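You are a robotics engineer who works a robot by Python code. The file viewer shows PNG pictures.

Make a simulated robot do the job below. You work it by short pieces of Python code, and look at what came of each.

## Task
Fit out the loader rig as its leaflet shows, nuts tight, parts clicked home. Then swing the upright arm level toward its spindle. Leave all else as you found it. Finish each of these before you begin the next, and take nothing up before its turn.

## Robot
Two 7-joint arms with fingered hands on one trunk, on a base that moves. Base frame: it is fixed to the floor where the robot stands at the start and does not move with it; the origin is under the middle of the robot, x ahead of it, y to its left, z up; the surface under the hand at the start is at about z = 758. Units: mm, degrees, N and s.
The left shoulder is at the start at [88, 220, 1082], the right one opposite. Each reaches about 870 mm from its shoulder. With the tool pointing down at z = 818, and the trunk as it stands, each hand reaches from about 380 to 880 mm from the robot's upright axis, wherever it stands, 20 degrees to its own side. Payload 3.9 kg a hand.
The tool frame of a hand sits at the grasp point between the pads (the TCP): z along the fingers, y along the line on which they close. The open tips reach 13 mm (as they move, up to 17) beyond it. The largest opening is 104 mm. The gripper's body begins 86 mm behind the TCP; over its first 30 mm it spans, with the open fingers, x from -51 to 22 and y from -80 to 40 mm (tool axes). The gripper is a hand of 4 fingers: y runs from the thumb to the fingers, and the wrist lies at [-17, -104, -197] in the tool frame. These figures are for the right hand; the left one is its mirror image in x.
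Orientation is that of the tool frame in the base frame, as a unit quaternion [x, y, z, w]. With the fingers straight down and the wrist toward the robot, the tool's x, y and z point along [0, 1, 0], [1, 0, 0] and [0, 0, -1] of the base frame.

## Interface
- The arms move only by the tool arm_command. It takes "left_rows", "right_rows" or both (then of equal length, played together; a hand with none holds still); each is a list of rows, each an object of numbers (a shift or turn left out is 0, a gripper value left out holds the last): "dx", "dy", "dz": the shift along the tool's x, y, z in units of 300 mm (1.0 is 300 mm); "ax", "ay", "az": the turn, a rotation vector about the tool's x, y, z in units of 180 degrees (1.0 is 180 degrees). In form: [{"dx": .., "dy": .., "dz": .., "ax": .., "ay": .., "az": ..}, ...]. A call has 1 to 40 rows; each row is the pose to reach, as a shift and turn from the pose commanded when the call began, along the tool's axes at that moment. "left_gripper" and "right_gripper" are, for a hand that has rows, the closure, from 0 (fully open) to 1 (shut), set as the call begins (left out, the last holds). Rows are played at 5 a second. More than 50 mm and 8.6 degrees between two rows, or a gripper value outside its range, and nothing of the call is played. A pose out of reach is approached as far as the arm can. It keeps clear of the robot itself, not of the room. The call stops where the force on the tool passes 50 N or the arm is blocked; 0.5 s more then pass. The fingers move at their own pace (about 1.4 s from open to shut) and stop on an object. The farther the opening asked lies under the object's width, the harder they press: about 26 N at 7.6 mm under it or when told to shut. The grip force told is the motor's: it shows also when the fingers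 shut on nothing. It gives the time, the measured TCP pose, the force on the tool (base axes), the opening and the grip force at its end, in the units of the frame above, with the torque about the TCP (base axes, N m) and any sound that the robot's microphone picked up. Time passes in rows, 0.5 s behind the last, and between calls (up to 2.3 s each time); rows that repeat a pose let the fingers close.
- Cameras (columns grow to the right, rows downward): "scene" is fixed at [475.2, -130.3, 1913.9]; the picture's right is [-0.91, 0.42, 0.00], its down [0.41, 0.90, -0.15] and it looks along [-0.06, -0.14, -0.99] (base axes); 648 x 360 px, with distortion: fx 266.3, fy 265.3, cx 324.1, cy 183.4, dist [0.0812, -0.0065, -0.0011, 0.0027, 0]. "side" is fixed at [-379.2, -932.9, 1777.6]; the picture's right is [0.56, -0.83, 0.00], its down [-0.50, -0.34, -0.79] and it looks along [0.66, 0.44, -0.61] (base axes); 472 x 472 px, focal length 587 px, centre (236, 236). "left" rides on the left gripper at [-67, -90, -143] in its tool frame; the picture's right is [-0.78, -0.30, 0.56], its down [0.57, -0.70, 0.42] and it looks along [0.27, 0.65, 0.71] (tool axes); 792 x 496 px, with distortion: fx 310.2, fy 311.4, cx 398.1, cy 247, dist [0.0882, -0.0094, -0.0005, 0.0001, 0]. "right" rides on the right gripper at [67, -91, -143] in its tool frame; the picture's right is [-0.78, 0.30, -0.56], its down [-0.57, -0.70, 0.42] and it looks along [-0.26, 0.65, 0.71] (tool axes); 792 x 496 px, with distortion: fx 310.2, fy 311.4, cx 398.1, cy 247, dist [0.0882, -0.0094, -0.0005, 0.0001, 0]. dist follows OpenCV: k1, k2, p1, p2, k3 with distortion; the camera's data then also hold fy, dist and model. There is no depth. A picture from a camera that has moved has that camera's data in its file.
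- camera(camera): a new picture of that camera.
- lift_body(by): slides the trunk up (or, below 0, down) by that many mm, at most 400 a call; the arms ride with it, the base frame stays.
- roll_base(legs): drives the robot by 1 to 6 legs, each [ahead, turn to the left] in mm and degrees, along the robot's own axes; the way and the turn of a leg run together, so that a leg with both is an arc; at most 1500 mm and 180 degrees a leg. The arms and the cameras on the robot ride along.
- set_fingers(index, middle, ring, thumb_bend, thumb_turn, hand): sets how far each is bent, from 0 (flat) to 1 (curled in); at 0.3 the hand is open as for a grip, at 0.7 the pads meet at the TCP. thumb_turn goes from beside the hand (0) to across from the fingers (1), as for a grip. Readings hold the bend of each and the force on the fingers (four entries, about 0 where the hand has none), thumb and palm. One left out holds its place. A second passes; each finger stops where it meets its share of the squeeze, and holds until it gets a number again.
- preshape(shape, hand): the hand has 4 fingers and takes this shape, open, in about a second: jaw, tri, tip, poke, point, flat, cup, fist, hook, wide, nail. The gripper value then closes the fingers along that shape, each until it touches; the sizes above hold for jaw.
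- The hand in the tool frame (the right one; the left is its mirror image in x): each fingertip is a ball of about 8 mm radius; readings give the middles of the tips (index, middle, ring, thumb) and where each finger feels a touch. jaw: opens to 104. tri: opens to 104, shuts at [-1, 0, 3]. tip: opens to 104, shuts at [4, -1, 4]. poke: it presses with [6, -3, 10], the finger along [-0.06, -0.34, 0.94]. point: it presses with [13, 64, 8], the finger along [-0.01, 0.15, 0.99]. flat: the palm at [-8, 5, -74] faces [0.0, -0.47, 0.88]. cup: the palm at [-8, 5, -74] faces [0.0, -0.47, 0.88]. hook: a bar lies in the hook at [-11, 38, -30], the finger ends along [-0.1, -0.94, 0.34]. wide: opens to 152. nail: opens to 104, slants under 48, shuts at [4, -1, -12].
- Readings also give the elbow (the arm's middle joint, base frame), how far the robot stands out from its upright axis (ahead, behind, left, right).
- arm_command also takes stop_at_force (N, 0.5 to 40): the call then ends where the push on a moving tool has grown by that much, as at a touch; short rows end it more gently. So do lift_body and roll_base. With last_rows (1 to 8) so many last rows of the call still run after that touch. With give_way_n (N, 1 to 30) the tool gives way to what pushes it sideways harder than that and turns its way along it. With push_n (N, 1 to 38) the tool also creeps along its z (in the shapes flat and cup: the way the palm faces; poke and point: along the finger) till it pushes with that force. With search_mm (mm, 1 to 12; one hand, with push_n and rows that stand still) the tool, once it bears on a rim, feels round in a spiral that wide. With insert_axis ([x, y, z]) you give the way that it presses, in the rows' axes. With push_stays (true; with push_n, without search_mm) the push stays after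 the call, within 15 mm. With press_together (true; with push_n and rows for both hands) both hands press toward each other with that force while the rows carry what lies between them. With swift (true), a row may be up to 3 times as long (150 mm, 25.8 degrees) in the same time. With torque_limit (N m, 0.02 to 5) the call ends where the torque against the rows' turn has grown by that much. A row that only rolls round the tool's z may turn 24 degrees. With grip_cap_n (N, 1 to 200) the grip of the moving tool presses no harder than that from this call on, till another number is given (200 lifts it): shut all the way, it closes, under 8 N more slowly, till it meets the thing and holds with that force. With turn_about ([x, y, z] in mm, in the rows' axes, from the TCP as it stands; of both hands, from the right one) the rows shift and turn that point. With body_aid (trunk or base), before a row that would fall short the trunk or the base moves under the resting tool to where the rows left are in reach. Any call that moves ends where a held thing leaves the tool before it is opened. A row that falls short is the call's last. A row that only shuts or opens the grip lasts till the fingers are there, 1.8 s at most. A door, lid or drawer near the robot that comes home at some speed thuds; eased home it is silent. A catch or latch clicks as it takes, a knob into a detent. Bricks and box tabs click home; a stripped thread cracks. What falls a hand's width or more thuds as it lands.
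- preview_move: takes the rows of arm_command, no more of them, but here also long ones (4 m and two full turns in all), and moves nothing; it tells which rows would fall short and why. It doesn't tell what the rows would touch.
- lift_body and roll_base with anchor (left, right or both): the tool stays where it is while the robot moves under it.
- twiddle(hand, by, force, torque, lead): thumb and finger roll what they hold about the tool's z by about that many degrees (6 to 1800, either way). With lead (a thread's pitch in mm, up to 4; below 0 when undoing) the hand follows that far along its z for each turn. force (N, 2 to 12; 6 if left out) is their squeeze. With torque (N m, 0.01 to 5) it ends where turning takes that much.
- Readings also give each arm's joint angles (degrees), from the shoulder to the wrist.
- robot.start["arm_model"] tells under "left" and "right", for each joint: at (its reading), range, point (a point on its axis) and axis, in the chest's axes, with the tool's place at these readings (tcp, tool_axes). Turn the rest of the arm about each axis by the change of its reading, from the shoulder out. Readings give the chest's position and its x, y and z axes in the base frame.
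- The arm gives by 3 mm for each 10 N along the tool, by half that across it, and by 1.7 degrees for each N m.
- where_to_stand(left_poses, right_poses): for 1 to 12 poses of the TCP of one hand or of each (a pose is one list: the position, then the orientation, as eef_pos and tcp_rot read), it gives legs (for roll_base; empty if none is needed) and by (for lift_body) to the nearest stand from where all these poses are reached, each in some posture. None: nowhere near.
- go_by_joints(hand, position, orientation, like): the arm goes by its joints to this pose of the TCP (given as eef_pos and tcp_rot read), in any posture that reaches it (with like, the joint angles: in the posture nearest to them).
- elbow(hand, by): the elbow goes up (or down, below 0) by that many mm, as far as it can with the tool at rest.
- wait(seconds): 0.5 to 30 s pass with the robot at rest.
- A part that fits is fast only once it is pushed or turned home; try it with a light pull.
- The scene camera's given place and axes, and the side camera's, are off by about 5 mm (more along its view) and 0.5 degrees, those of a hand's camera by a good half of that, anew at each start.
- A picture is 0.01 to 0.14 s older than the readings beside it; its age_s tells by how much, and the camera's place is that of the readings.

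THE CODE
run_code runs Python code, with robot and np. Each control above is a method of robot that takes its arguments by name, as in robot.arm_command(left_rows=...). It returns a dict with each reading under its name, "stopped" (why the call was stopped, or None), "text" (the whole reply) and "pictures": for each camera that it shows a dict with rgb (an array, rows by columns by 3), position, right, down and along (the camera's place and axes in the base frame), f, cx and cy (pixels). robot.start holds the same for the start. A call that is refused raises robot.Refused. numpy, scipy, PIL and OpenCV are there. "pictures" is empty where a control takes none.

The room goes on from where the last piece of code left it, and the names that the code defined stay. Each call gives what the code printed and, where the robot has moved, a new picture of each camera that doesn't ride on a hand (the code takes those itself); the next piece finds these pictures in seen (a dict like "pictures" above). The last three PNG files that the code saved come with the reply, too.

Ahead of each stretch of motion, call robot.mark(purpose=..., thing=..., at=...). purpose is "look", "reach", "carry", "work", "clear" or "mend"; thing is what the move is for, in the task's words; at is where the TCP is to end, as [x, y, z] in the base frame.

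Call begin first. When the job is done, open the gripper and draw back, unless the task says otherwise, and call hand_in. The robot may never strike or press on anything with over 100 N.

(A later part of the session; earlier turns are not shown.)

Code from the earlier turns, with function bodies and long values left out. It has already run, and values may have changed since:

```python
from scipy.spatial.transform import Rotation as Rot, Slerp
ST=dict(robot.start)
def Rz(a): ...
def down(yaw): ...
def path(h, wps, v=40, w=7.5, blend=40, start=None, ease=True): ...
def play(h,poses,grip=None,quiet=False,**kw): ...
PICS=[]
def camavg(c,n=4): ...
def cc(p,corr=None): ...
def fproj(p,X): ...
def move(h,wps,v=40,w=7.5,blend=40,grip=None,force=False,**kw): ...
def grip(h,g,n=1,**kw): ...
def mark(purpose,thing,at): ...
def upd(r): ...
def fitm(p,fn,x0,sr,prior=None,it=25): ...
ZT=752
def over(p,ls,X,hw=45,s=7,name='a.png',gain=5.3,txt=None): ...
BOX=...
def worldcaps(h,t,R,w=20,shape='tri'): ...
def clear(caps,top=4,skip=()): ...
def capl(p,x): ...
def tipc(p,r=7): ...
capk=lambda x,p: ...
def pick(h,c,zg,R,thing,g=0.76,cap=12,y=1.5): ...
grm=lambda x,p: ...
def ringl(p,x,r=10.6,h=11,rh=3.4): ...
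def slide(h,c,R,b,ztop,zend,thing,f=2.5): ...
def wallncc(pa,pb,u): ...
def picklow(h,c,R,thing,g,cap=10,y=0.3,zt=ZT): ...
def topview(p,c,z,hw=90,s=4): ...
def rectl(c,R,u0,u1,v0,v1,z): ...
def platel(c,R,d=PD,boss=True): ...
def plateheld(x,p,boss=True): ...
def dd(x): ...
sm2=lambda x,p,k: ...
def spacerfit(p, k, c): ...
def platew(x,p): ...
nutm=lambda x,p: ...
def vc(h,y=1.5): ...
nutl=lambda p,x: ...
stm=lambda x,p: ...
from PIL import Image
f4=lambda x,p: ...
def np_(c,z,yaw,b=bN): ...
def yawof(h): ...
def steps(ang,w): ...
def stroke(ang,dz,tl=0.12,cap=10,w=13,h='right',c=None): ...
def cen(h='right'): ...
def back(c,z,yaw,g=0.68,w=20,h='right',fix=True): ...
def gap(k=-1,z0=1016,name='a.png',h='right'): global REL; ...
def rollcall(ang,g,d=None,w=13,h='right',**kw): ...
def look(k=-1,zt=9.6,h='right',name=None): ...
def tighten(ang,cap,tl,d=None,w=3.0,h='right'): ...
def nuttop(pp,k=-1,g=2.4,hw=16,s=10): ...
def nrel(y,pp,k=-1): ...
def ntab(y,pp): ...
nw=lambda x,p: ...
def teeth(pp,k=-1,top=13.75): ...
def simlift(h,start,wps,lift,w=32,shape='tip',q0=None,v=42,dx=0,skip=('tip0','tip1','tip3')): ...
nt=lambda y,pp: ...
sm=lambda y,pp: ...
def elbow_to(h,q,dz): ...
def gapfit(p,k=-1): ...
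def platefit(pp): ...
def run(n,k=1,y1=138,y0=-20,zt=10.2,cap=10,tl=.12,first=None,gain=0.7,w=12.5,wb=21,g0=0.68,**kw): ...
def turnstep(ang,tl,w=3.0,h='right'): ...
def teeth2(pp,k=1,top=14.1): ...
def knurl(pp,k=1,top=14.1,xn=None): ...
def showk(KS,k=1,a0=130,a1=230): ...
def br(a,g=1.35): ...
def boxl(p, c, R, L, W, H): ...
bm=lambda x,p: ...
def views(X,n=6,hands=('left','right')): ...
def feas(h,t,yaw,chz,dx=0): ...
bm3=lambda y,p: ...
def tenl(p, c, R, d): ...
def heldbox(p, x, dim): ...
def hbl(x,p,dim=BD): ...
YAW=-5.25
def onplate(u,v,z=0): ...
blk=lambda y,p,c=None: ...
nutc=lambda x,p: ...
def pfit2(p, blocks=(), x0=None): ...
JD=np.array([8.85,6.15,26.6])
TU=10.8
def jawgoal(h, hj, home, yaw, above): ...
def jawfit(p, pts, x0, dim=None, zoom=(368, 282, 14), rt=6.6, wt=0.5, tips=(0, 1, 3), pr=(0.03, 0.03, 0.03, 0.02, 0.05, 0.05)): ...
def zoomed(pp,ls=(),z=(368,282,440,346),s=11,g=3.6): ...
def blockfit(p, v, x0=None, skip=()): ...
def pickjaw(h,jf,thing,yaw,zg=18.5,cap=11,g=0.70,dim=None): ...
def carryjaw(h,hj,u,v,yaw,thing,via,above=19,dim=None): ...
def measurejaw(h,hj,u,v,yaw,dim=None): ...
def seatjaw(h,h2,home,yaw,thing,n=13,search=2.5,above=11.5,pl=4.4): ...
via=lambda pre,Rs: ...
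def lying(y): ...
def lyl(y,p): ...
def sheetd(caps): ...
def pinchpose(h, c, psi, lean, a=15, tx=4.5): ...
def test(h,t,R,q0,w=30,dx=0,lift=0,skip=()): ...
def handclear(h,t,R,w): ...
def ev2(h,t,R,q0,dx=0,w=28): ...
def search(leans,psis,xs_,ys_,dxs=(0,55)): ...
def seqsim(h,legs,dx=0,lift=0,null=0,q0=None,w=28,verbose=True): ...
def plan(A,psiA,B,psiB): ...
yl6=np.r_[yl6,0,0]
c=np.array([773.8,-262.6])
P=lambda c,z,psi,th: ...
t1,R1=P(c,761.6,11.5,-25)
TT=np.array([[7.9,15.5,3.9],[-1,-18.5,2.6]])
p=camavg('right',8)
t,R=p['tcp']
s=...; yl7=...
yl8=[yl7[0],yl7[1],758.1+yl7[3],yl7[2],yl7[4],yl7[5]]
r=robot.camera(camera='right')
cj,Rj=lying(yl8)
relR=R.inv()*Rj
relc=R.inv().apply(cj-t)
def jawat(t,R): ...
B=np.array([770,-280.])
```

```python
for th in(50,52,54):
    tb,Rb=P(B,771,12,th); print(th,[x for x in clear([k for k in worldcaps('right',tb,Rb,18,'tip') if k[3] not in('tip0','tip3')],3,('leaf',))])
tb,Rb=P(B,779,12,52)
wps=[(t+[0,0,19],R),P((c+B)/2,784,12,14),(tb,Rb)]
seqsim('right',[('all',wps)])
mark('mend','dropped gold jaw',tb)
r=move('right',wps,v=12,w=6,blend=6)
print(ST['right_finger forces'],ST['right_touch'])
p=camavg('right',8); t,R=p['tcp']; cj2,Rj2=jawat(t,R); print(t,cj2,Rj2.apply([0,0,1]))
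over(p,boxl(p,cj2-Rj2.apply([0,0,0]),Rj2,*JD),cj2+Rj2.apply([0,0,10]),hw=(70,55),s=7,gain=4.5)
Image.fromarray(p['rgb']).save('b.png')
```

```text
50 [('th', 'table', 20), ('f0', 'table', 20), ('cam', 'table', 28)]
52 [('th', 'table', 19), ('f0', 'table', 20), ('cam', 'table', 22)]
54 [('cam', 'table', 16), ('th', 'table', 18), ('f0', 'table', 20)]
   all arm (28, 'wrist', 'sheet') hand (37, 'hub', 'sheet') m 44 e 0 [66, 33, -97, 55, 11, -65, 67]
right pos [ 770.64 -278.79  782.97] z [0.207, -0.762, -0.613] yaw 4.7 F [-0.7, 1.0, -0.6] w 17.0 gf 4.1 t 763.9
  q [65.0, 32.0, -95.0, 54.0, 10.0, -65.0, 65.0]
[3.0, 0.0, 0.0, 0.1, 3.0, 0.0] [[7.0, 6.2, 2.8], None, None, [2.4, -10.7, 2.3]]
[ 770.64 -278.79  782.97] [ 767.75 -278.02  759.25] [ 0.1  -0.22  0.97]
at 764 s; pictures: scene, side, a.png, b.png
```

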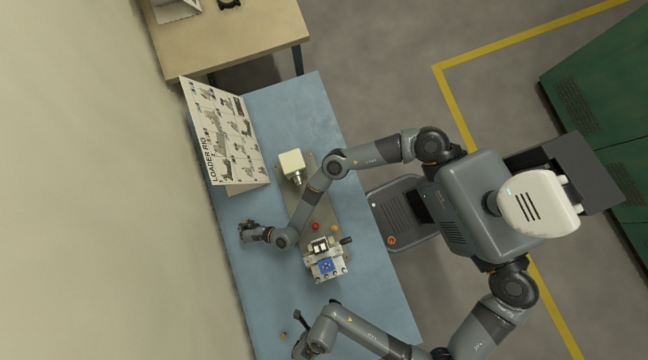

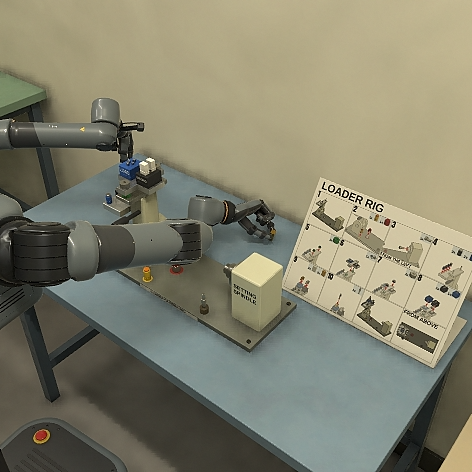

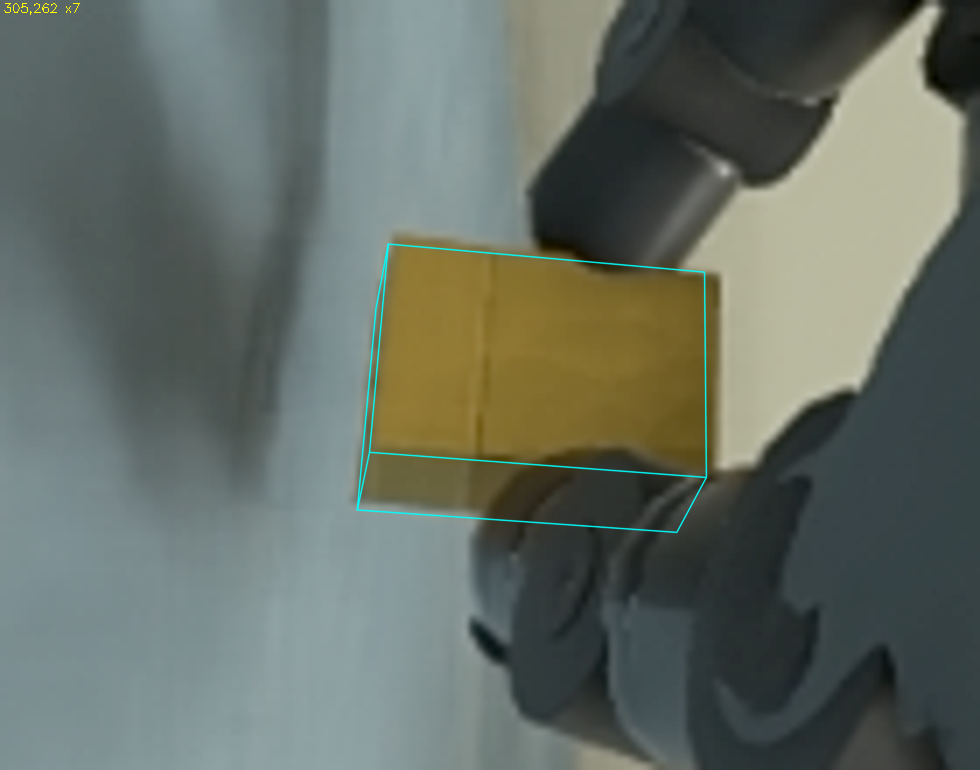

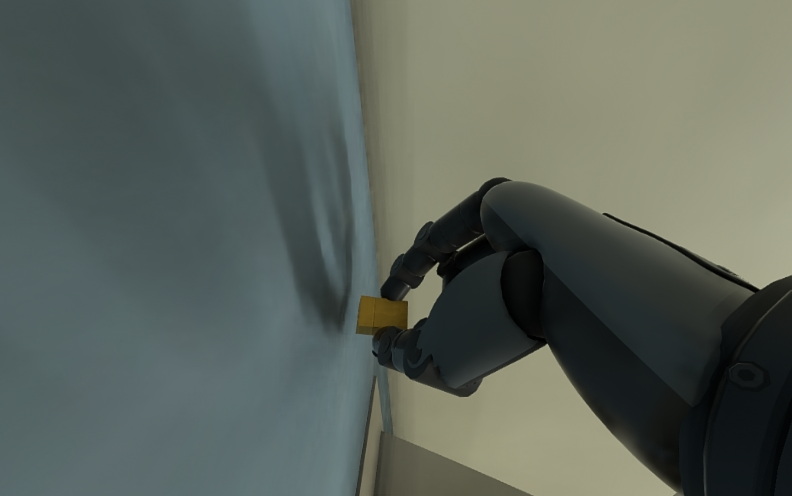

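```python
def fitrel(p,relc,relR,dim=JD):
    t,R=p['tcp']
    def f(x):
        Rj=R*relR*Rot.from_rotvec(np.radians(x[3:])); top=t+R.apply(relc)+(R*relR).apply([0,0,19])+(R*relR).apply(x[:3]); return top-Rj.apply([0,0,19]),Rj
    x,s=fitm(p,lambda x,p:boxl(p,*f(x),dim[0],dim[1],27.3),np.zeros(6),[2,2,2,18,6,8],prior=[.4,.8,.4,.2,.4,.4],it=30); return f(x)+(x,s)
cj2,Rj2,x,s=fitrel(p,relc,relR); print(cj2,Rj2.apply([0,0,1]),Rj2.apply([1,0,0]),x,s)
t1=t+[0,0,-8]; mark('mend','dropped gold jaw',t+[0,4,-7])
r=move('right',[(t1,R)],v=2.5,w=2,blend=1,stop_at_force=1.5)
p=camavg('right',8); t,R=p['tcp']; cj2,Rj2,x,s=fitrel(p,relc,relR); print(t,cj2,Rj2.apply([0,0,1]),Rj2.apply([1,0,0]),x,s)
over(p,boxl(p,cj2,Rj2,JD[0],JD[1],27.3),cj2+Rj2.apply([0,0,10]),hw=(70,55),s=7,gain=4.5)
```

```text
[ 768.17 -277.47  759.07] [ 0.1  -0.25  0.96] [ 0.97  0.23 -0.05] [ 0.42 -0.04 -0.25  1.31 -0.36  0.61] 12.549034487609205
right pos [ 770.88 -277.69  776.15] z [0.206, -0.763, -0.613] yaw 4.6 F [-0.6, 0.2, 1.1] w 17.0 gf 4.0 t 765.2
  q [64.0, 32.0, -95.0, 53.0, 9.0, -64.0, 66.0]
[ 770.88 -277.69  776.15] [ 768.47 -276.32  752.39] [ 0.09 -0.25  0.96] [ 0.98  0.21 -0.04] [ 0.28 -0.02 -0.13  1.5  -0.95 -0.13] 12.513076947156323
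at 765 s; pictures: scene, side, a.png
```

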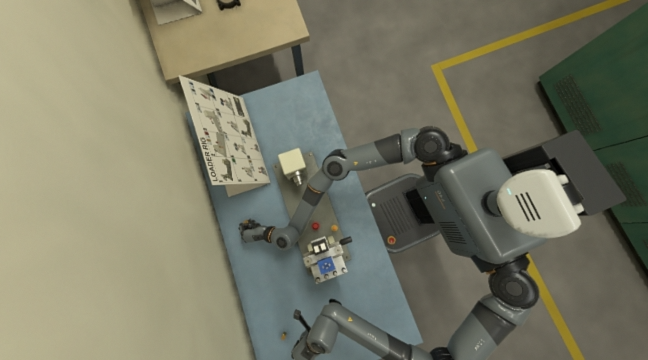

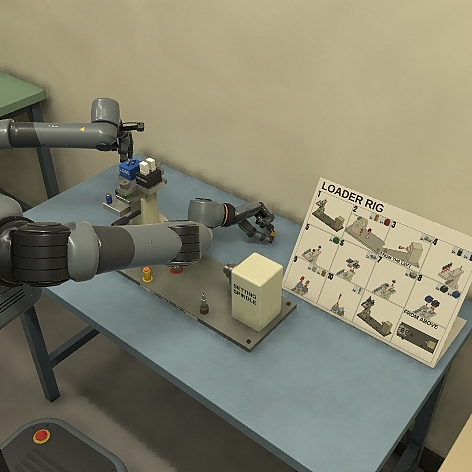

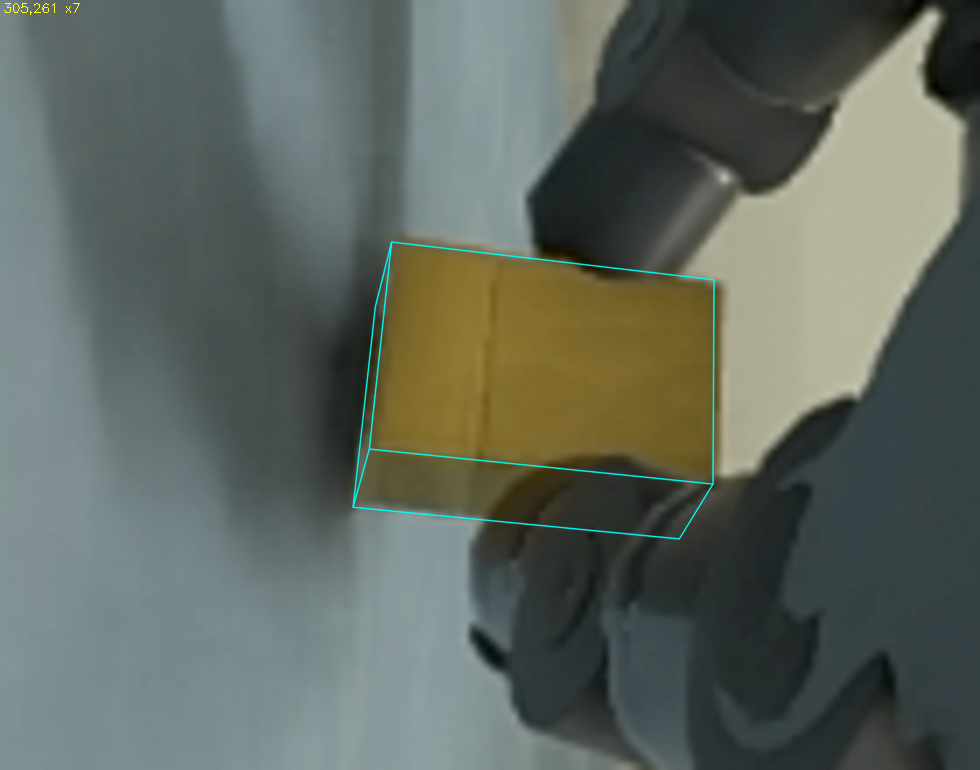

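```python
n=np.array([-0.33,0.94,0]); pc=t+R.apply([3.5,-.5,3.2]); ax=np.array([0.978,0.208,0])
ps=[]
for k,(a,dz) in enumerate([(1.5,-.3),(3.2,-.8),(4.8,-1.5),(5.2,-1.9)]):
    Rk=Rot.from_rotvec(np.radians(-0.5*(k+1))*ax)*R; ps.append((pc+n*a+[0,0,dz]-Rk.apply([3.5,-.5,3.2]),Rk))
print(R.apply([0,0,1]),ps[-1][1].apply([0,0,1]),clear([k for k in worldcaps('right',*ps[-1],18,'tip') if k[3] not in('tip0','tip3')],3,('leaf',)))
r=play('right',ps); print(ST['right_finger forces'])
p=camavg('right',8); t,R=p['tcp']; cj2,Rj2,x,s=fitrel(p,relc,relR); print(t,cj2,Rj2.apply([0,0,1]),Rj2.apply([1,0,0]),x,s)
over(p,boxl(p,cj2,Rj2,JD[0],JD[1],27.3),cj2+Rj2.apply([0,0,10]),hw=(70,55),s=7,gain=4.5)
```

```text
[ 0.21 -0.76 -0.61] [ 0.21 -0.78 -0.59] [('cam', 'table', 15), ('th', 'table', 17), ('f0', 'table', 18)]
right pos [ 767.8  -272.33  773.17] z [0.207, -0.783, -0.587] yaw 5.0 F [0.7, -0.8, 0.7] w 17.3 gf 4.2 t 766.2
[3.1, 0.0, 0.0, 0.1, 3.0, 0.0]
[ 767.8  -272.33  773.17] [ 765.39 -273.29  749.81] [ 0.1  -0.14  0.98] [ 0.97  0.24 -0.06] [ 0.33  0.04  0.58 -2.86  0.51  1.3 ] 12.13661073419835
at 766 s; pictures: scene, side, a.png
```

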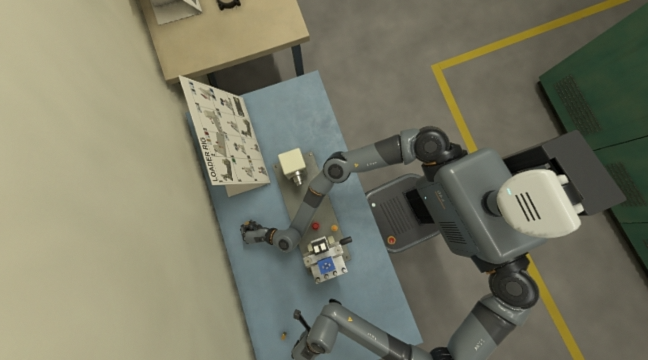

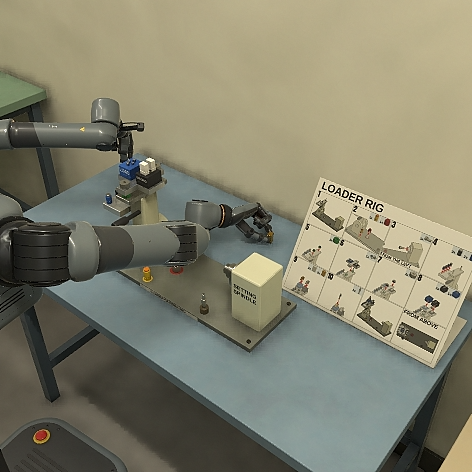

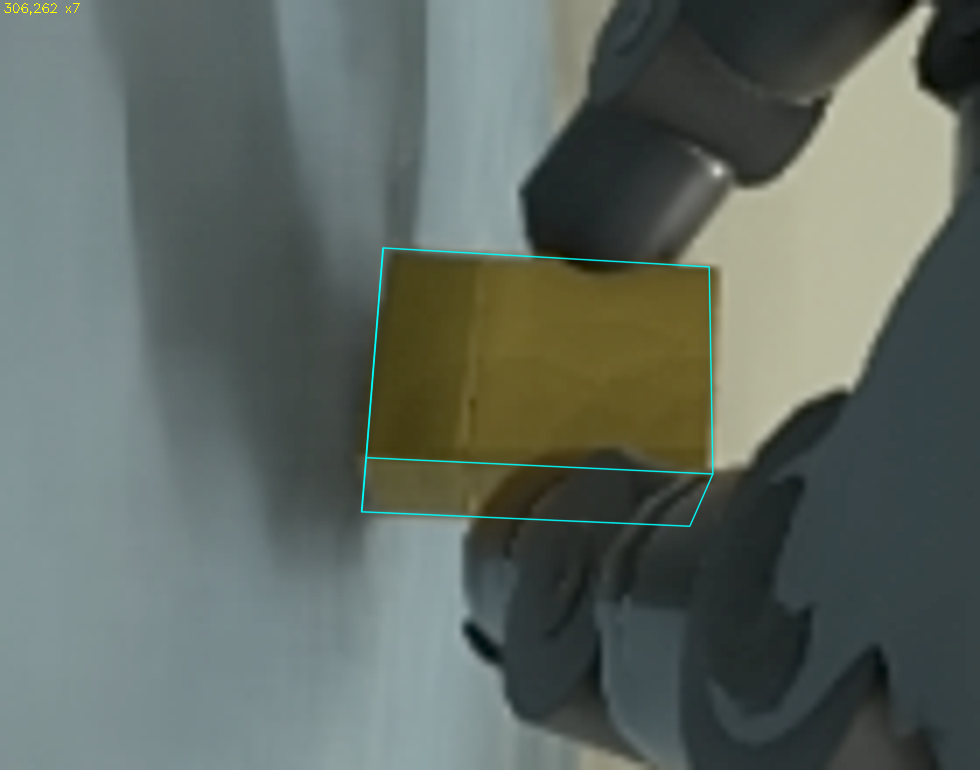

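```python
r=grip('right',0.69,n=2)
p=camavg('right',8); t,R=p['tcp']
def ub(x,p): return boxl(p,np.array([x[0],x[1],x[3]]),Rz(x[2]),JD[0],JD[1],27.3)
jB,s=fitm(p,ub,[766.5,-274,13,750.5],[4,5,8,3],it=25); print(t,jB,s,[np.round(t+R.apply(x),1) for x in p['tips'][[0,3]]])
over(p,ub(jB,p),cj2+Rj2.apply([0,0,10]),hw=(70,55),s=7,gain=4.5)
```

```text
right pos [ 767.96 -272.76  773.07] z [0.207, -0.783, -0.587] yaw 5.0 F [-0.6, -0.7, -0.7] w 33.1 gf 0.0 t 767.8
  tips [[9.4, 22.4, 4.4], [-11.1, -3.3, -46.4], [-29.9, -7.1, -54.0], [-0.6, -23.7, 3.5]] ff [0.0, 0.1, 0.1, 0.0, 0.0, 0.1]
[ 767.96 -272.76  773.07] [ 767.35 -275.43   14.01  750.18] 13.85825658715989 [array([ 791.8, -268.5,  768.3]), array([ 745.6, -277.9,  766.1])]
at 768 s; pictures: scene, side, a.png
```

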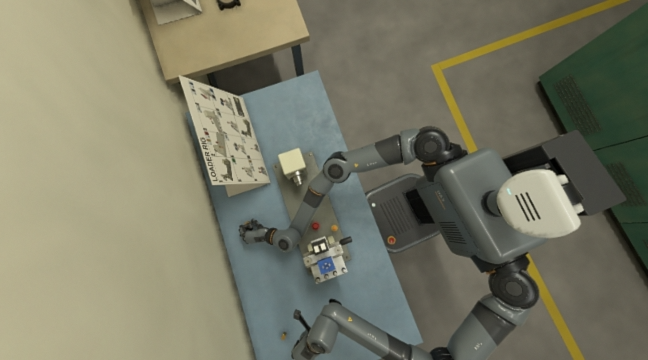

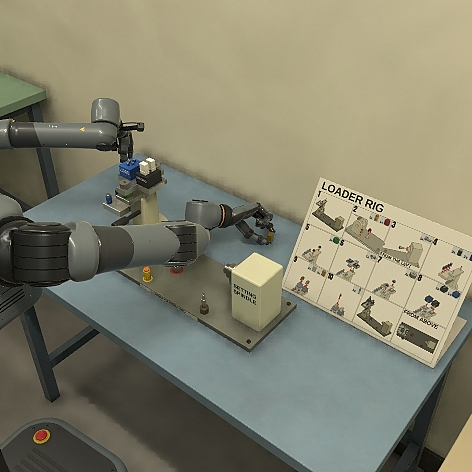

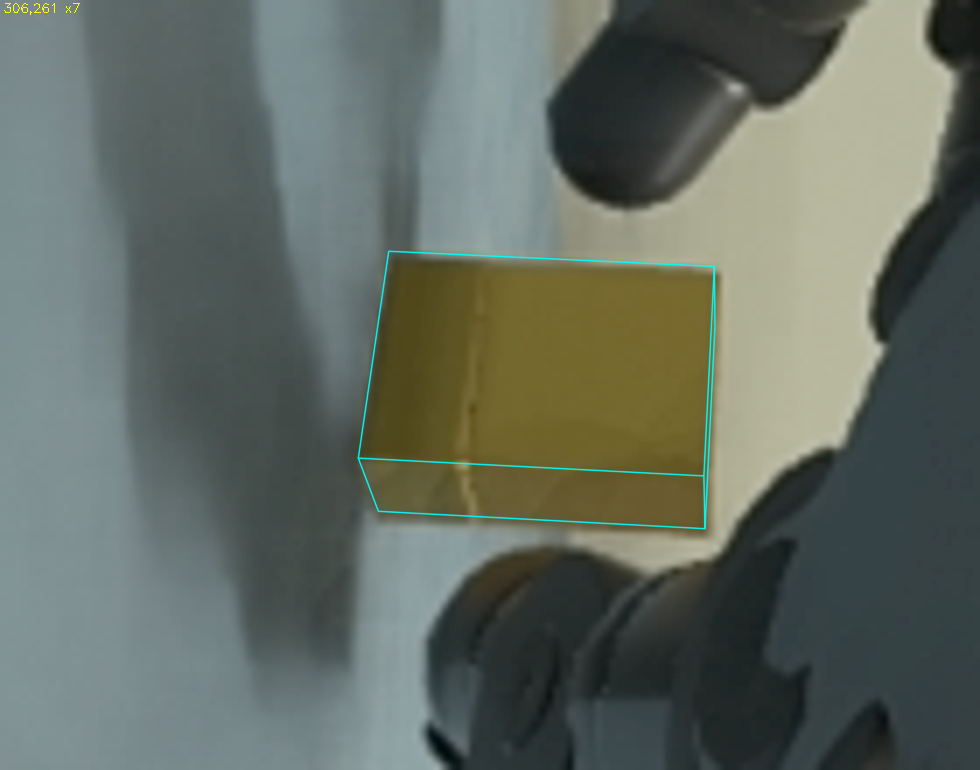

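```python
b=np.array([3.6,-0.6,3.3]); Rb=down(jB[2]-14); tg=np.r_[jB[:2],ZT+18.5]-Rb.apply(b)
wps=[P(jB[:2]+[0.5,1.5],782,13,40),(tg+[0,0,20],Rb)]
seqsim('right',[('roll',wps),('down',[(tg,Rb)])])
# tips against the jaw on the way
ps=path('right',wps,v=12,w=7,blend=6)
for tt,RR in ps: print([np.round(Rz(-jB[2]).apply(tt+RR.apply(x)-[jB[0],jB[1],ZT]),0).tolist() for x in p['tips'][[0,3]]])
mark('reach','gold jaw',tg)
r=move('right',wps,v=12,w=7,blend=6)
p=camavg('right',8); t,R=p['tcp']
jf,s=fitm(p,bm,[jB[0],jB[1],jB[2],*JD],[4,4,8,.3,.3,1.],it=25); print(t,jf,s)
over(p,bm(jf,p),np.r_[jf[:2],ZT+15],hw=(70,55),s=7,gain=4.5)
```

```text
roll arm (35, 'wrist', 'ears') hand (47, 'cam', 'base') m 52 e 0 [64, 48, -75, 62, 61, -41, 41]
   down arm (63, 'fore', 'spindle') hand (79, 'hub', 'sheet') m 57 e 0 [63, 46, -76, 59, 60, -39, 41]
[[25.0, 1.0, 19.0], [-22.0, 3.0, 17.0]]
[[25.0, 1.0, 25.0], [-22.0, 3.0, 23.0]]
[[25.0, 1.0, 30.0], [-23.0, 2.0, 28.0]]
[[24.0, 1.0, 31.0], [-23.0, 2.0, 30.0]]
[[24.0, 0.0, 32.0], [-23.0, 2.0, 31.0]]
[[24.0, 0.0, 33.0], [-23.0, 2.0, 33.0]]
[[24.0, 0.0, 35.0], [-23.0, 2.0, 34.0]]
[[24.0, 0.0, 36.0], [-23.0, 2.0, 36.0]]
[[24.0, 0.0, 37.0], [-23.0, 2.0, 38.0]]
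[[24.0, 0.0, 37.0], [-23.0, 2.0, 38.0]]
right pos [ 768.24 -278.67  795.03] z [0.004, 0.001, -1.0] yaw -0.1 F [-0.3, 0.6, 0.1] w 33.1 gf 0.1 t 770.3
  q [65.0, 49.0, -76.0, 63.0, 61.0, -40.0, 42.0]
[ 768.24 -278.67  795.03] [ 768.17 -275.8    12.53    8.77    5.9    27.68] 13.782186045456505
at 770 s; pictures: scene, side, a.png
```

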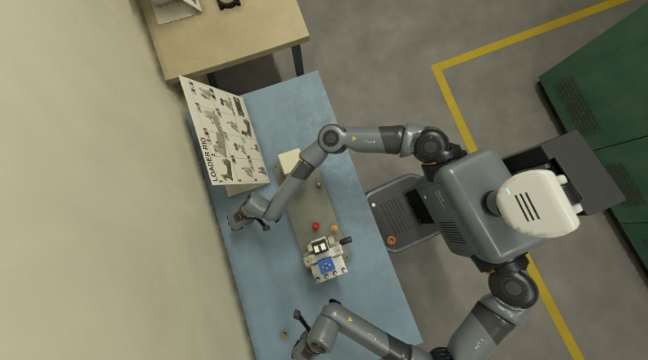

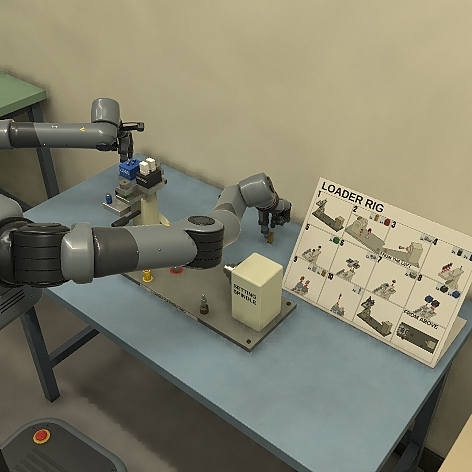

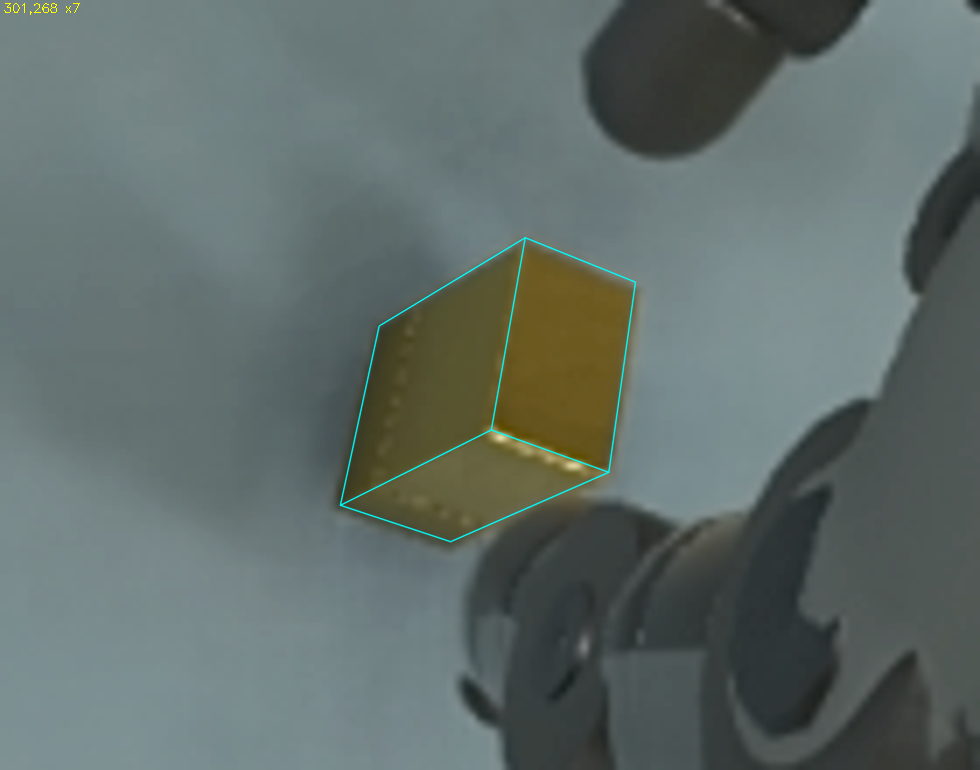

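```python
hj0=np.array([3.6,-1.5,22.1,-14,2,0])
Rb=down(jf[2]-14); tg=np.r_[jf[:2],ZT+18.5]-Rb.apply(b)
for u in(-TU,TU):
    pre,Rs=jawgoal('right',hj0,onplate(u,29.2,28.2),YAW+90,19); print(u,pre,yawof(Rs))
    seqsim('right',[('down',[(tg,Rb)]),('carry',[(tg+[0,0,70],Rb),(np.array([690,-215,1040.]),down(25)),(np.array([590,-90,1120.]),down(55)),(pre+[0,0,20],Rs),(pre,Rs)]),('seat',[(pre-[0,0,19],Rs)])],w=18)
print({k:v for k,v in BOX.items()} if isinstance(BOX,dict) else BOX)
```

```text
Traceback (most recent call last):
  File "code248", line 4, in <module>
    pre,Rs=jawgoal('right',hj0,onplate(u,29.2,28.2),YAW+90,19); print(u,pre,yawof(Rs))
                                                                            ~~~~~^^^^
  File "code134", line 3, in yawof
    t,R=pose(h); return np.degrees(np.arctan2(*R.apply([0,1,0])[1::-1]))
        ~~~~^^^
  File "code24", line 5, in pose
    r=upd(robot.camera(camera=h)); p=dict(r['pictures'][h]); p['name']=h
          ~~~~~~~~~~~~^^^^^^^^^^
AttributeError: 'scipy.spatial.transform._rotation.Rotation' object has no attribute 'tolist'
at 770 s; pictures: none, as the robot has not moved
```

```python
yR=lambda R: np.degrees(np.arctan2(*R.apply([0,1,0])[1::-1]))
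for u in(-TU,TU):
    pre,Rs=jawgoal('right',hj0,onplate(u,29.2,28.2),YAW+90,19); print(u,pre,yR(Rs))
    seqsim('right',[('down',[(tg,Rb)]),('carry',[(tg+[0,0,70],Rb),(np.array([690,-215,1040.]),down(25)),(np.array([590,-90,1120.]),down(55)),(pre+[0,0,20],Rs),(pre,Rs)]),('seat',[(pre-[0,0,19],Rs)])],w=18)
print(BOX)
```

```text
-10.8 [ 514.64  -16.27 1081.11] 70.74180230595616
   down arm (64, 'fore', 'spindle') hand (80, 'hub', 'sheet') m 57 e 0 [64, 46, -77, 60, 60, -39, 43]
   carry arm (79, 'wrist', 'sheet') hand (28, 'th', 'w2') m 27 e 0 [82, 65, -54, 116, 105, -64, 0]
   seat arm (103, 'wrist', 'w2') hand (12, 'th', 'w2') m 26 e 0 [80, 65, -55, 117, 103, -62, 0]
10.8 [ 536.15  -18.25 1081.11] 70.74180230595616
   down arm (64, 'fore', 'spindle') hand (80, 'hub', 'sheet') m 57 e 0 [64, 46, -77, 60, 60, -39, 43]
   carry arm (79, 'wrist', 'sheet') hand (28, 'th', 'w1') m 32 e 0 [82, 63, -55, 111, 105, -65, -3]
   seat arm (103, 'wrist', 'w1') hand (13, 'th', 'w1') m 31 e 0 [81, 63, -56, 112, 104, -63, -3]
{'base': (-92, 92, -415, 82, 750, 765), 'ears': (-53, 53, -42, 42, 765, 876), 'col': (-30, 30, -21, 21, 876, 977), 'top': (-66, 66, -23, 23, 977, 985), 'shelf': (-60, 60, 20, 93, 912, 929), 'spindle': (-43, 43, -405, -318, 765, 913), 'table': (-230, 420, -800, 420, 700, 752), 'bar': (-66, 66, -14, 14, 998, 1011), 'pads': (-26, 26, -56, 56, 998, 1011), 'boss': (-12.5, 12.5, -35, 35, 1011, 1019), 'nutN': (-64, -40, -12, 12, 1011, 1026), 'nutF': (40, 64, -12, 12, 1011, 1026), 'blue': (-24, 24, 9.5, 49, 1011, 1040), 'blueT': (-13, 13, 20, 38, 1040, 1050), 'black': (-24, 24, -49, -9.5, 1011, 1040), 'blackT': (-13, 13, -38, -20, 1040, 1050), 'w1': (4.6, 17.2, -38, -20, 1040, 1068), 'w2': (-17.2, -4.6, -38, -20, 1040, 1068)}
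at 770 s; pictures: none, as the robot has not moved
```

```python
JG=(8.85,6.1,27.2)
hj=pickjaw('right',jf,'gold jaw',jf[2],zg=18.5,cap=11,g=0.70,dim=JG)
```

```text
right pos [ 769.39 -279.76  772.97] z [0.002, 0.002, -1.0] yaw -1.3 F [-0.4, 0.0, 1.4] w 13.0 gf 11.1 t 773.0
  tips [[7.5, 10.4, 3.9], [-10.9, -3.0, -53.1], [-30.3, -6.9, -61.6], [-1.5, -15.7, 2.0]] ff [9.6, 0.0, 0.0, 0.0, 9.5, 0.1]
[[6.1, 7.2, 4.1], None, None, [0.5, -9.7, 1.9]]
held [  1.4   -2.87  22.32 -19.28   4.06   1.1 ] 11.558176994979151
at 773 s; pictures: scene, side, a.png
```

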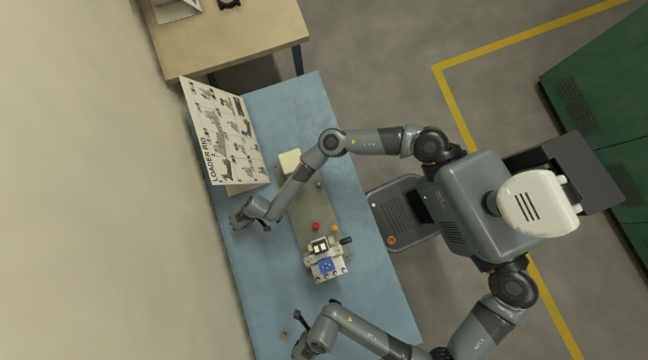

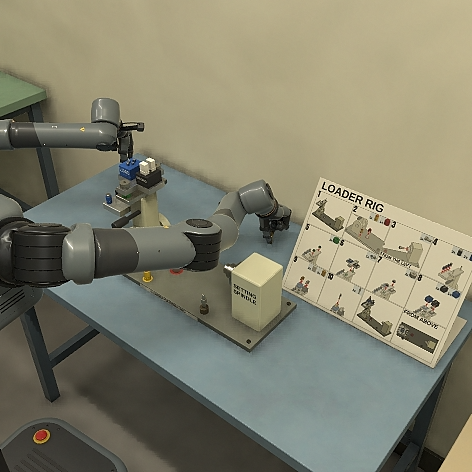

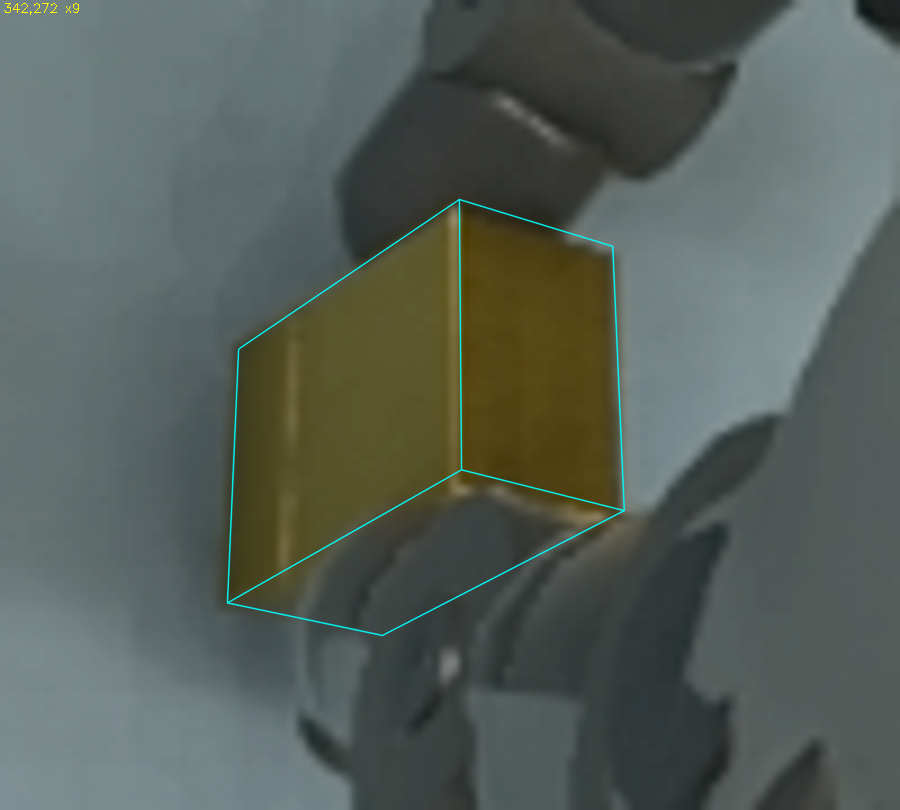

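```python
hj=np.array([2.0,-2.5,22.6,-18,4,1])
h2,home,yw=carryjaw('right',hj,-TU,29.2,YAW+90,'gold jaw',via=lambda pre,Rs:[(np.array([690,-215,1040.]),down(25)),(np.array([590,-90,1120.]),down(52))],dim=JG)
print(ST['right_finger forces'],ST['right_touch'],ST['right_fingertips'])
```

```text
sim right 16 rows [(20, 'tip3', 'blueT', 15), (22, 'tip0', 'blueT', 15), (30, 'tip3', 'w1', 13)] margin 25 [77, 65, -49, 119, 99, -64, 7]
right pos [ 513.26  -14.8  1081.67] z [0.026, 0.065, -0.998] yaw 66.6 F [0.6, -0.9, -1.2] w 13.0 gf 10.8 t 776.7
  q [82.0, 68.0, -55.0, 120.0, 102.0, -60.0, 6.0]
held [  4.48  -5.67  26.19 -13.16   6.12   4.91] 11.9 rel pinch [-1.06  0.1  23.61]
plate [ 517.65  -45.53 1013.84  174.74] 9.7 block [ 519.65  -15.89 1042.87   -5.26] 10.7 rel [-0.67  0.57  0.82]
jaw rel home [-1.32 -1.59 12.29]
[9.8, 0.1, 0.1, 0.0, 9.8, 0.0] [[7.0, 6.0, 5.0], None, None, [2.1, -10.8, 3.1]] [[7.5, 10.4, 3.9], [-11.6, -2.6, -57.0], [-30.3, -3.6, -65.0], [0.7, -16.6, 1.5]]
at 777 s; pictures: scene, side, a.png
```

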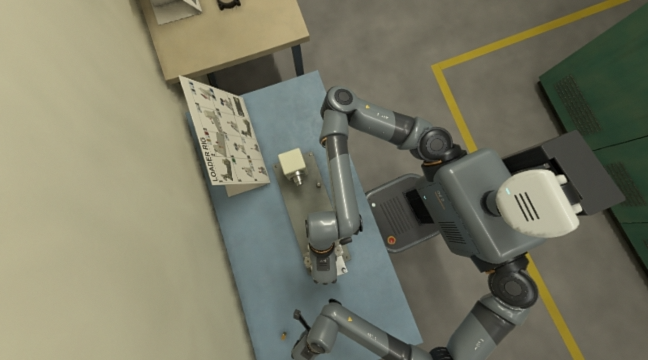

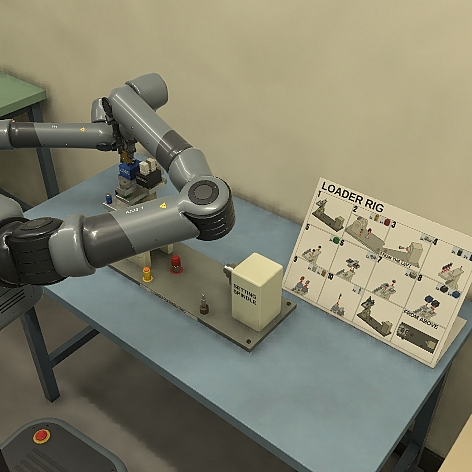

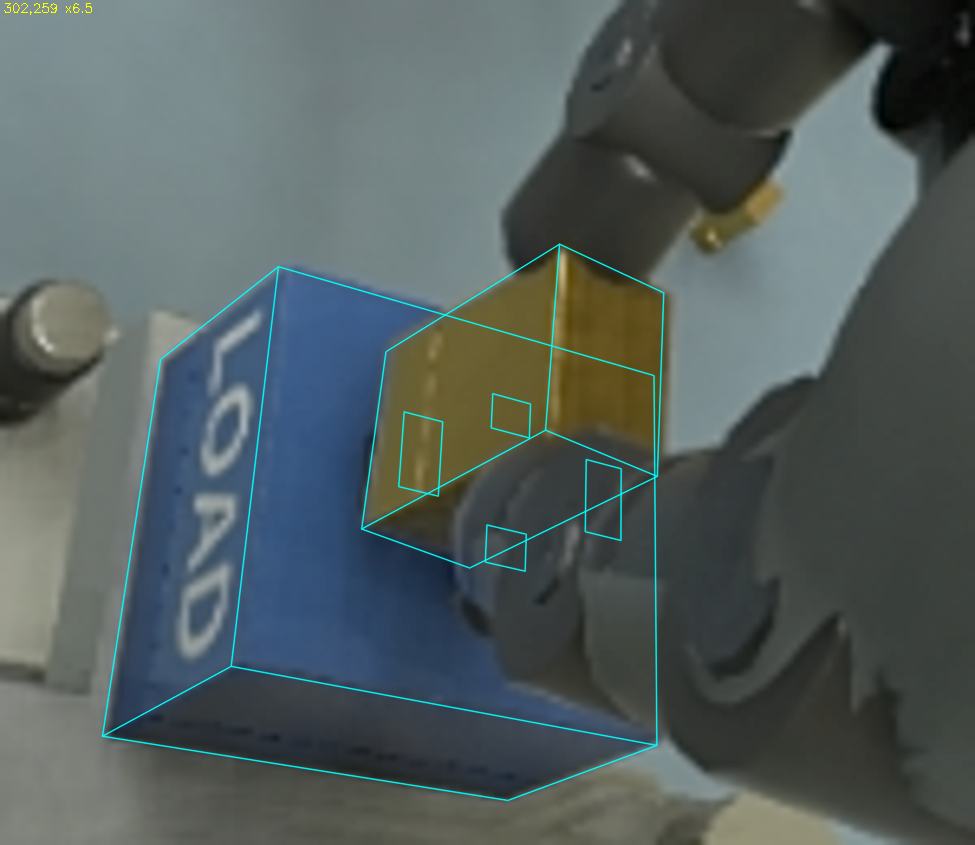

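```python
pA=PICS[-1]; p=camavg('right',8); t,R=p['tcp']
h3,s=fitm(p,lambda x,p:hbl(x,p,JG),h2,[2,2,3,8,6,6],prior=[.5,.5,.4,.2,.2,.2],it=30); print(h3,s,p['tips'][[0,3]])
a1=over(pA,[],t+R.apply([3,0,12]),hw=(36,36),s=9,gain=4.8,name=None); a2=over(p,[],t+R.apply([3,0,12]),hw=(36,36),s=9,gain=4.8,name=None); a3=over(p,hbl(h3,p,JG),t+R.apply([3,0,12]),hw=(36,36),s=9,gain=4.8,name=None)
Image.fromarray(np.hstack([a1,a2,a3])).save('a.png'); print(ST.get('time'))
```

```text
[  4.18  -5.3   27.18 -13.43   6.74   5.19] 12.009485201834453 [[  7.5  10.4   3.9]
 [  0.7 -16.6   1.5]]
None
at 777 s; pictures: a.png
```

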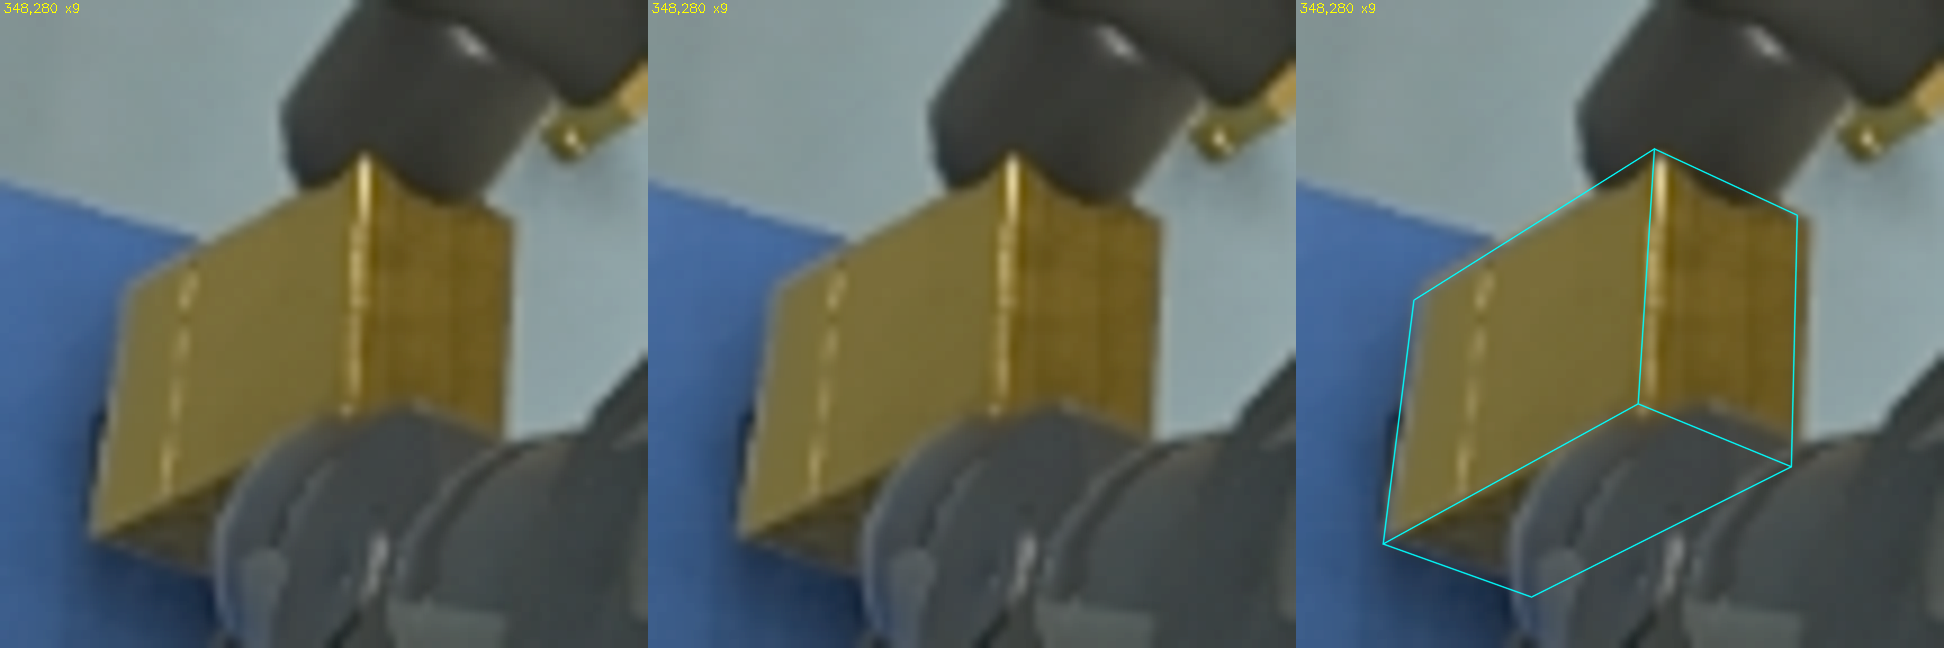

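```python
from scipy.optimize import least_squares
q=cc(p)
obs={(1,-1,1):(365,152),(1,1,1):(515,217),(-1,-1,1):(350,412),(1,-1,0):(126,290),(-1,-1,0):(90,538)}
c_,Rb_=heldbox(p,h3,JG)
for k in [(a,b_,c2) for a in(1,-1) for b_ in(1,-1) for c2 in(0,1)]: print(k,np.round((fproj(q,c_+Rb_.apply([k[0]*JG[0],k[1]*JG[1],k[2]*JG[2]]))[0]-[348,280]+.5)*9))
```

```text
(1, 1, 0) [118. 300.]
(1, 1, 1) [358. 149.]
(1, -1, 0) [257. 357.]
(1, -1, 1) [501. 215.]
(-1, 1, 0) [ 87. 544.]
(-1, 1, 1) [342. 404.]
(-1, -1, 0) [236. 597.]
(-1, -1, 1) [495. 467.]
at 777 s; pictures: none, as the robot has not moved
```

```python
obs={(1,1,1):(364,152),(1,-1,1):(515,217),(-1,1,1):(350,412),(1,1,0):(126,290),(-1,1,0):(90,538)}
tm=np.array([4.3,-2.6,3.6])
def res(x):
    c_,Rb_=heldbox(p,x,JG); r=[]
    for k,v in obs.items(): r+=list(((fproj(q,c_+Rb_.apply([k[0]*JG[0],k[1]*JG[1],k[2]*JG[2]]))[0]-[348,280]+.5)*9-v)/4)
    l=Rb_.inv().apply(t+R.apply(tm)-c_); r+=[l[0]/0.7,l[1]/2.0]
    return np.array(r)
o=least_squares(res,h3); h4=o.x; print(h4,np.round(o.fun,1)); c_,Rb_=heldbox(p,h4,JG); print('pinch in jaw',Rb_.inv().apply(t+R.apply(tm)-c_),'axis',Rb_.apply([0,0,1]),'rel home',c_-home)
x,s,fn=pfit2(p,(29.2,-29.2)); ct=x[:3]+Rz(x[3]-180).apply([0,29.2,28.2]); yb,s2,fb=blockfit(p,29.2,np.r_[ct,x[3]-180],skip=(-1,1)); print(x,s,ct,yb,s2)
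over(p,hbl(h4,p,JG)+fb(yb,p)+fn(x,p),t+R.apply([0,0,35]),hw=(110,95),s=5,gain=4.2)
```

```text
[  4.37  -5.02  26.24 -13.9    4.74   5.51] [ 1.  -0.2 -0.9 -0.1 -0.4  0.1 -0.2  0.1  0.4 -0.   0.7  0.8]
pinch in jaw [ 0.46  1.52 22.72] axis [0.08 0.   1.  ] rel home [-0.96 -1.04 12.29]
[ 517.66  -45.5  1013.83  174.73] 9.693767230117878 [ 520.35  -16.43 1042.03] [ 519.78  -15.8  1042.68   -5.29] 10.661964265037838
at 777 s; pictures: a.png
```

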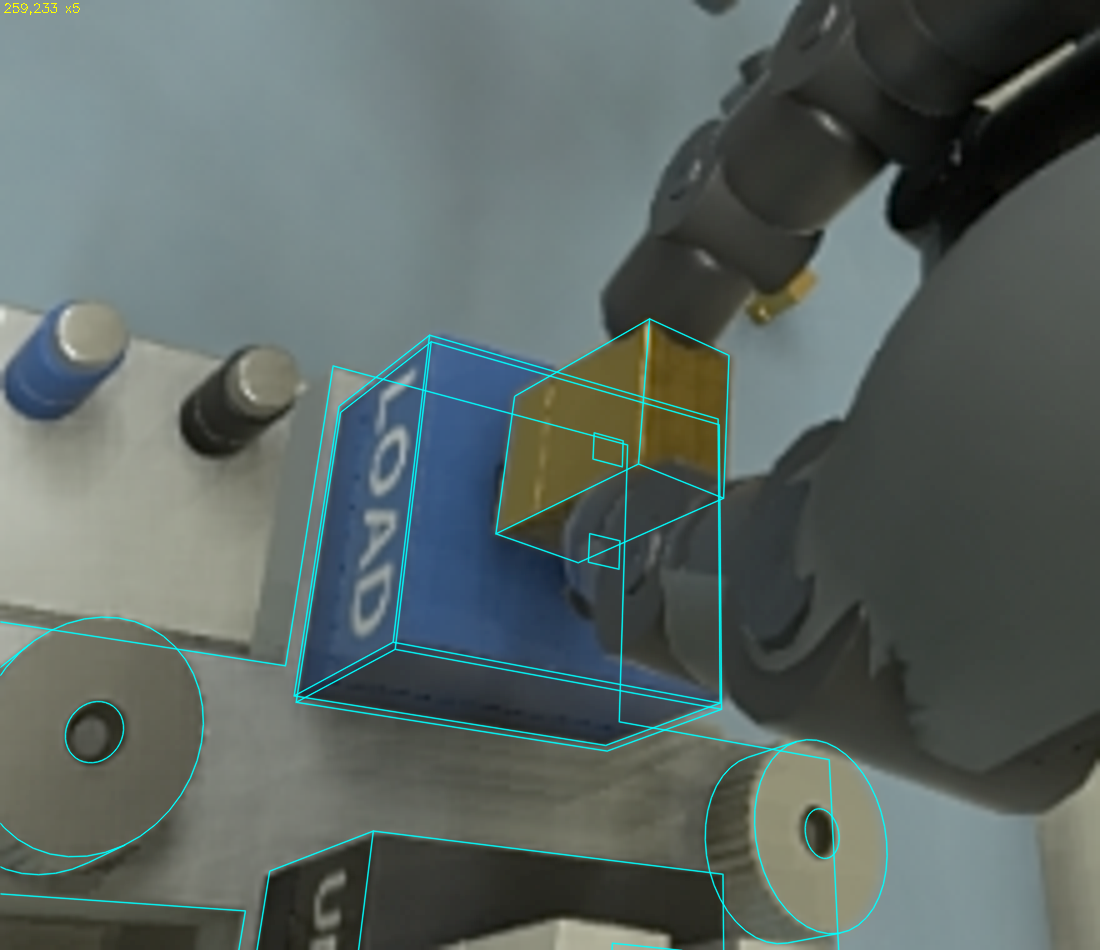

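```python
home=np.array([520.2,-15.8,1042.2])+Rz(yw).apply([-TU,0,0])
pre,Rs=jawgoal('right',h4,home,yw+90,11.5); print(pre-t,yR(Rs),Rs.apply([0,0,1])); seqsim('right',[('pre',[(pre,Rs)]),('seat',[(pre-[0,0,11.5],Rs)])],w=14)
ok=seatjaw('right',h4,home,yw+90,'gold jaw',n=13,search=2.5); print(ok)
```

```text
[-0.78  1.32 -1.1 ] 70.83063626282657 [ 0.1   0.07 -0.99]
   pre arm (117, 'wrist', 'w2') hand (27, 'th', 'w2') m 22 e 0 [81, 68, -54, 122, 100, -58, 2]
   seat arm (106, 'wrist', 'w2') hand (18, 'th', 'w2') m 21 e 0 [79, 69, -55, 123, 99, -57, 2]
right pos [ 513.93  -14.59 1068.72] z [0.099, 0.075, -0.992] yaw 70.6 F [-1.1, 1.2, 2.5] w 13.0 gf 10.7 t 780.1
  > the right tool went since the first touch: [0.3, 0.3, -1.0]
  > heard: snap
  > stopped in row 5 (right hand): it sank and bears again, or is held from two sides; the commanded pose is now the measured one
  moved [  0.75   0.32 -12.7 ] ff [11.7, 0.1, 0.0, 0.1, 10.8, 0.0] meanF [0.37, 0.22, 4.39]
  rel home [ 1.32 -1.03 -0.34]
right pos [ 514.5   -13.63 1070.1 ] z [0.098, 0.072, -0.993] yaw 70.5 F [-1.2, 0.6, -4.7] w 12.8 gf 11.3 t 781.0
  pull: moved 1.4 of 4.4, force 3.6 [-1.23  0.4  -3.65]
True
at 781 s; pictures: scene, side, a.png
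```

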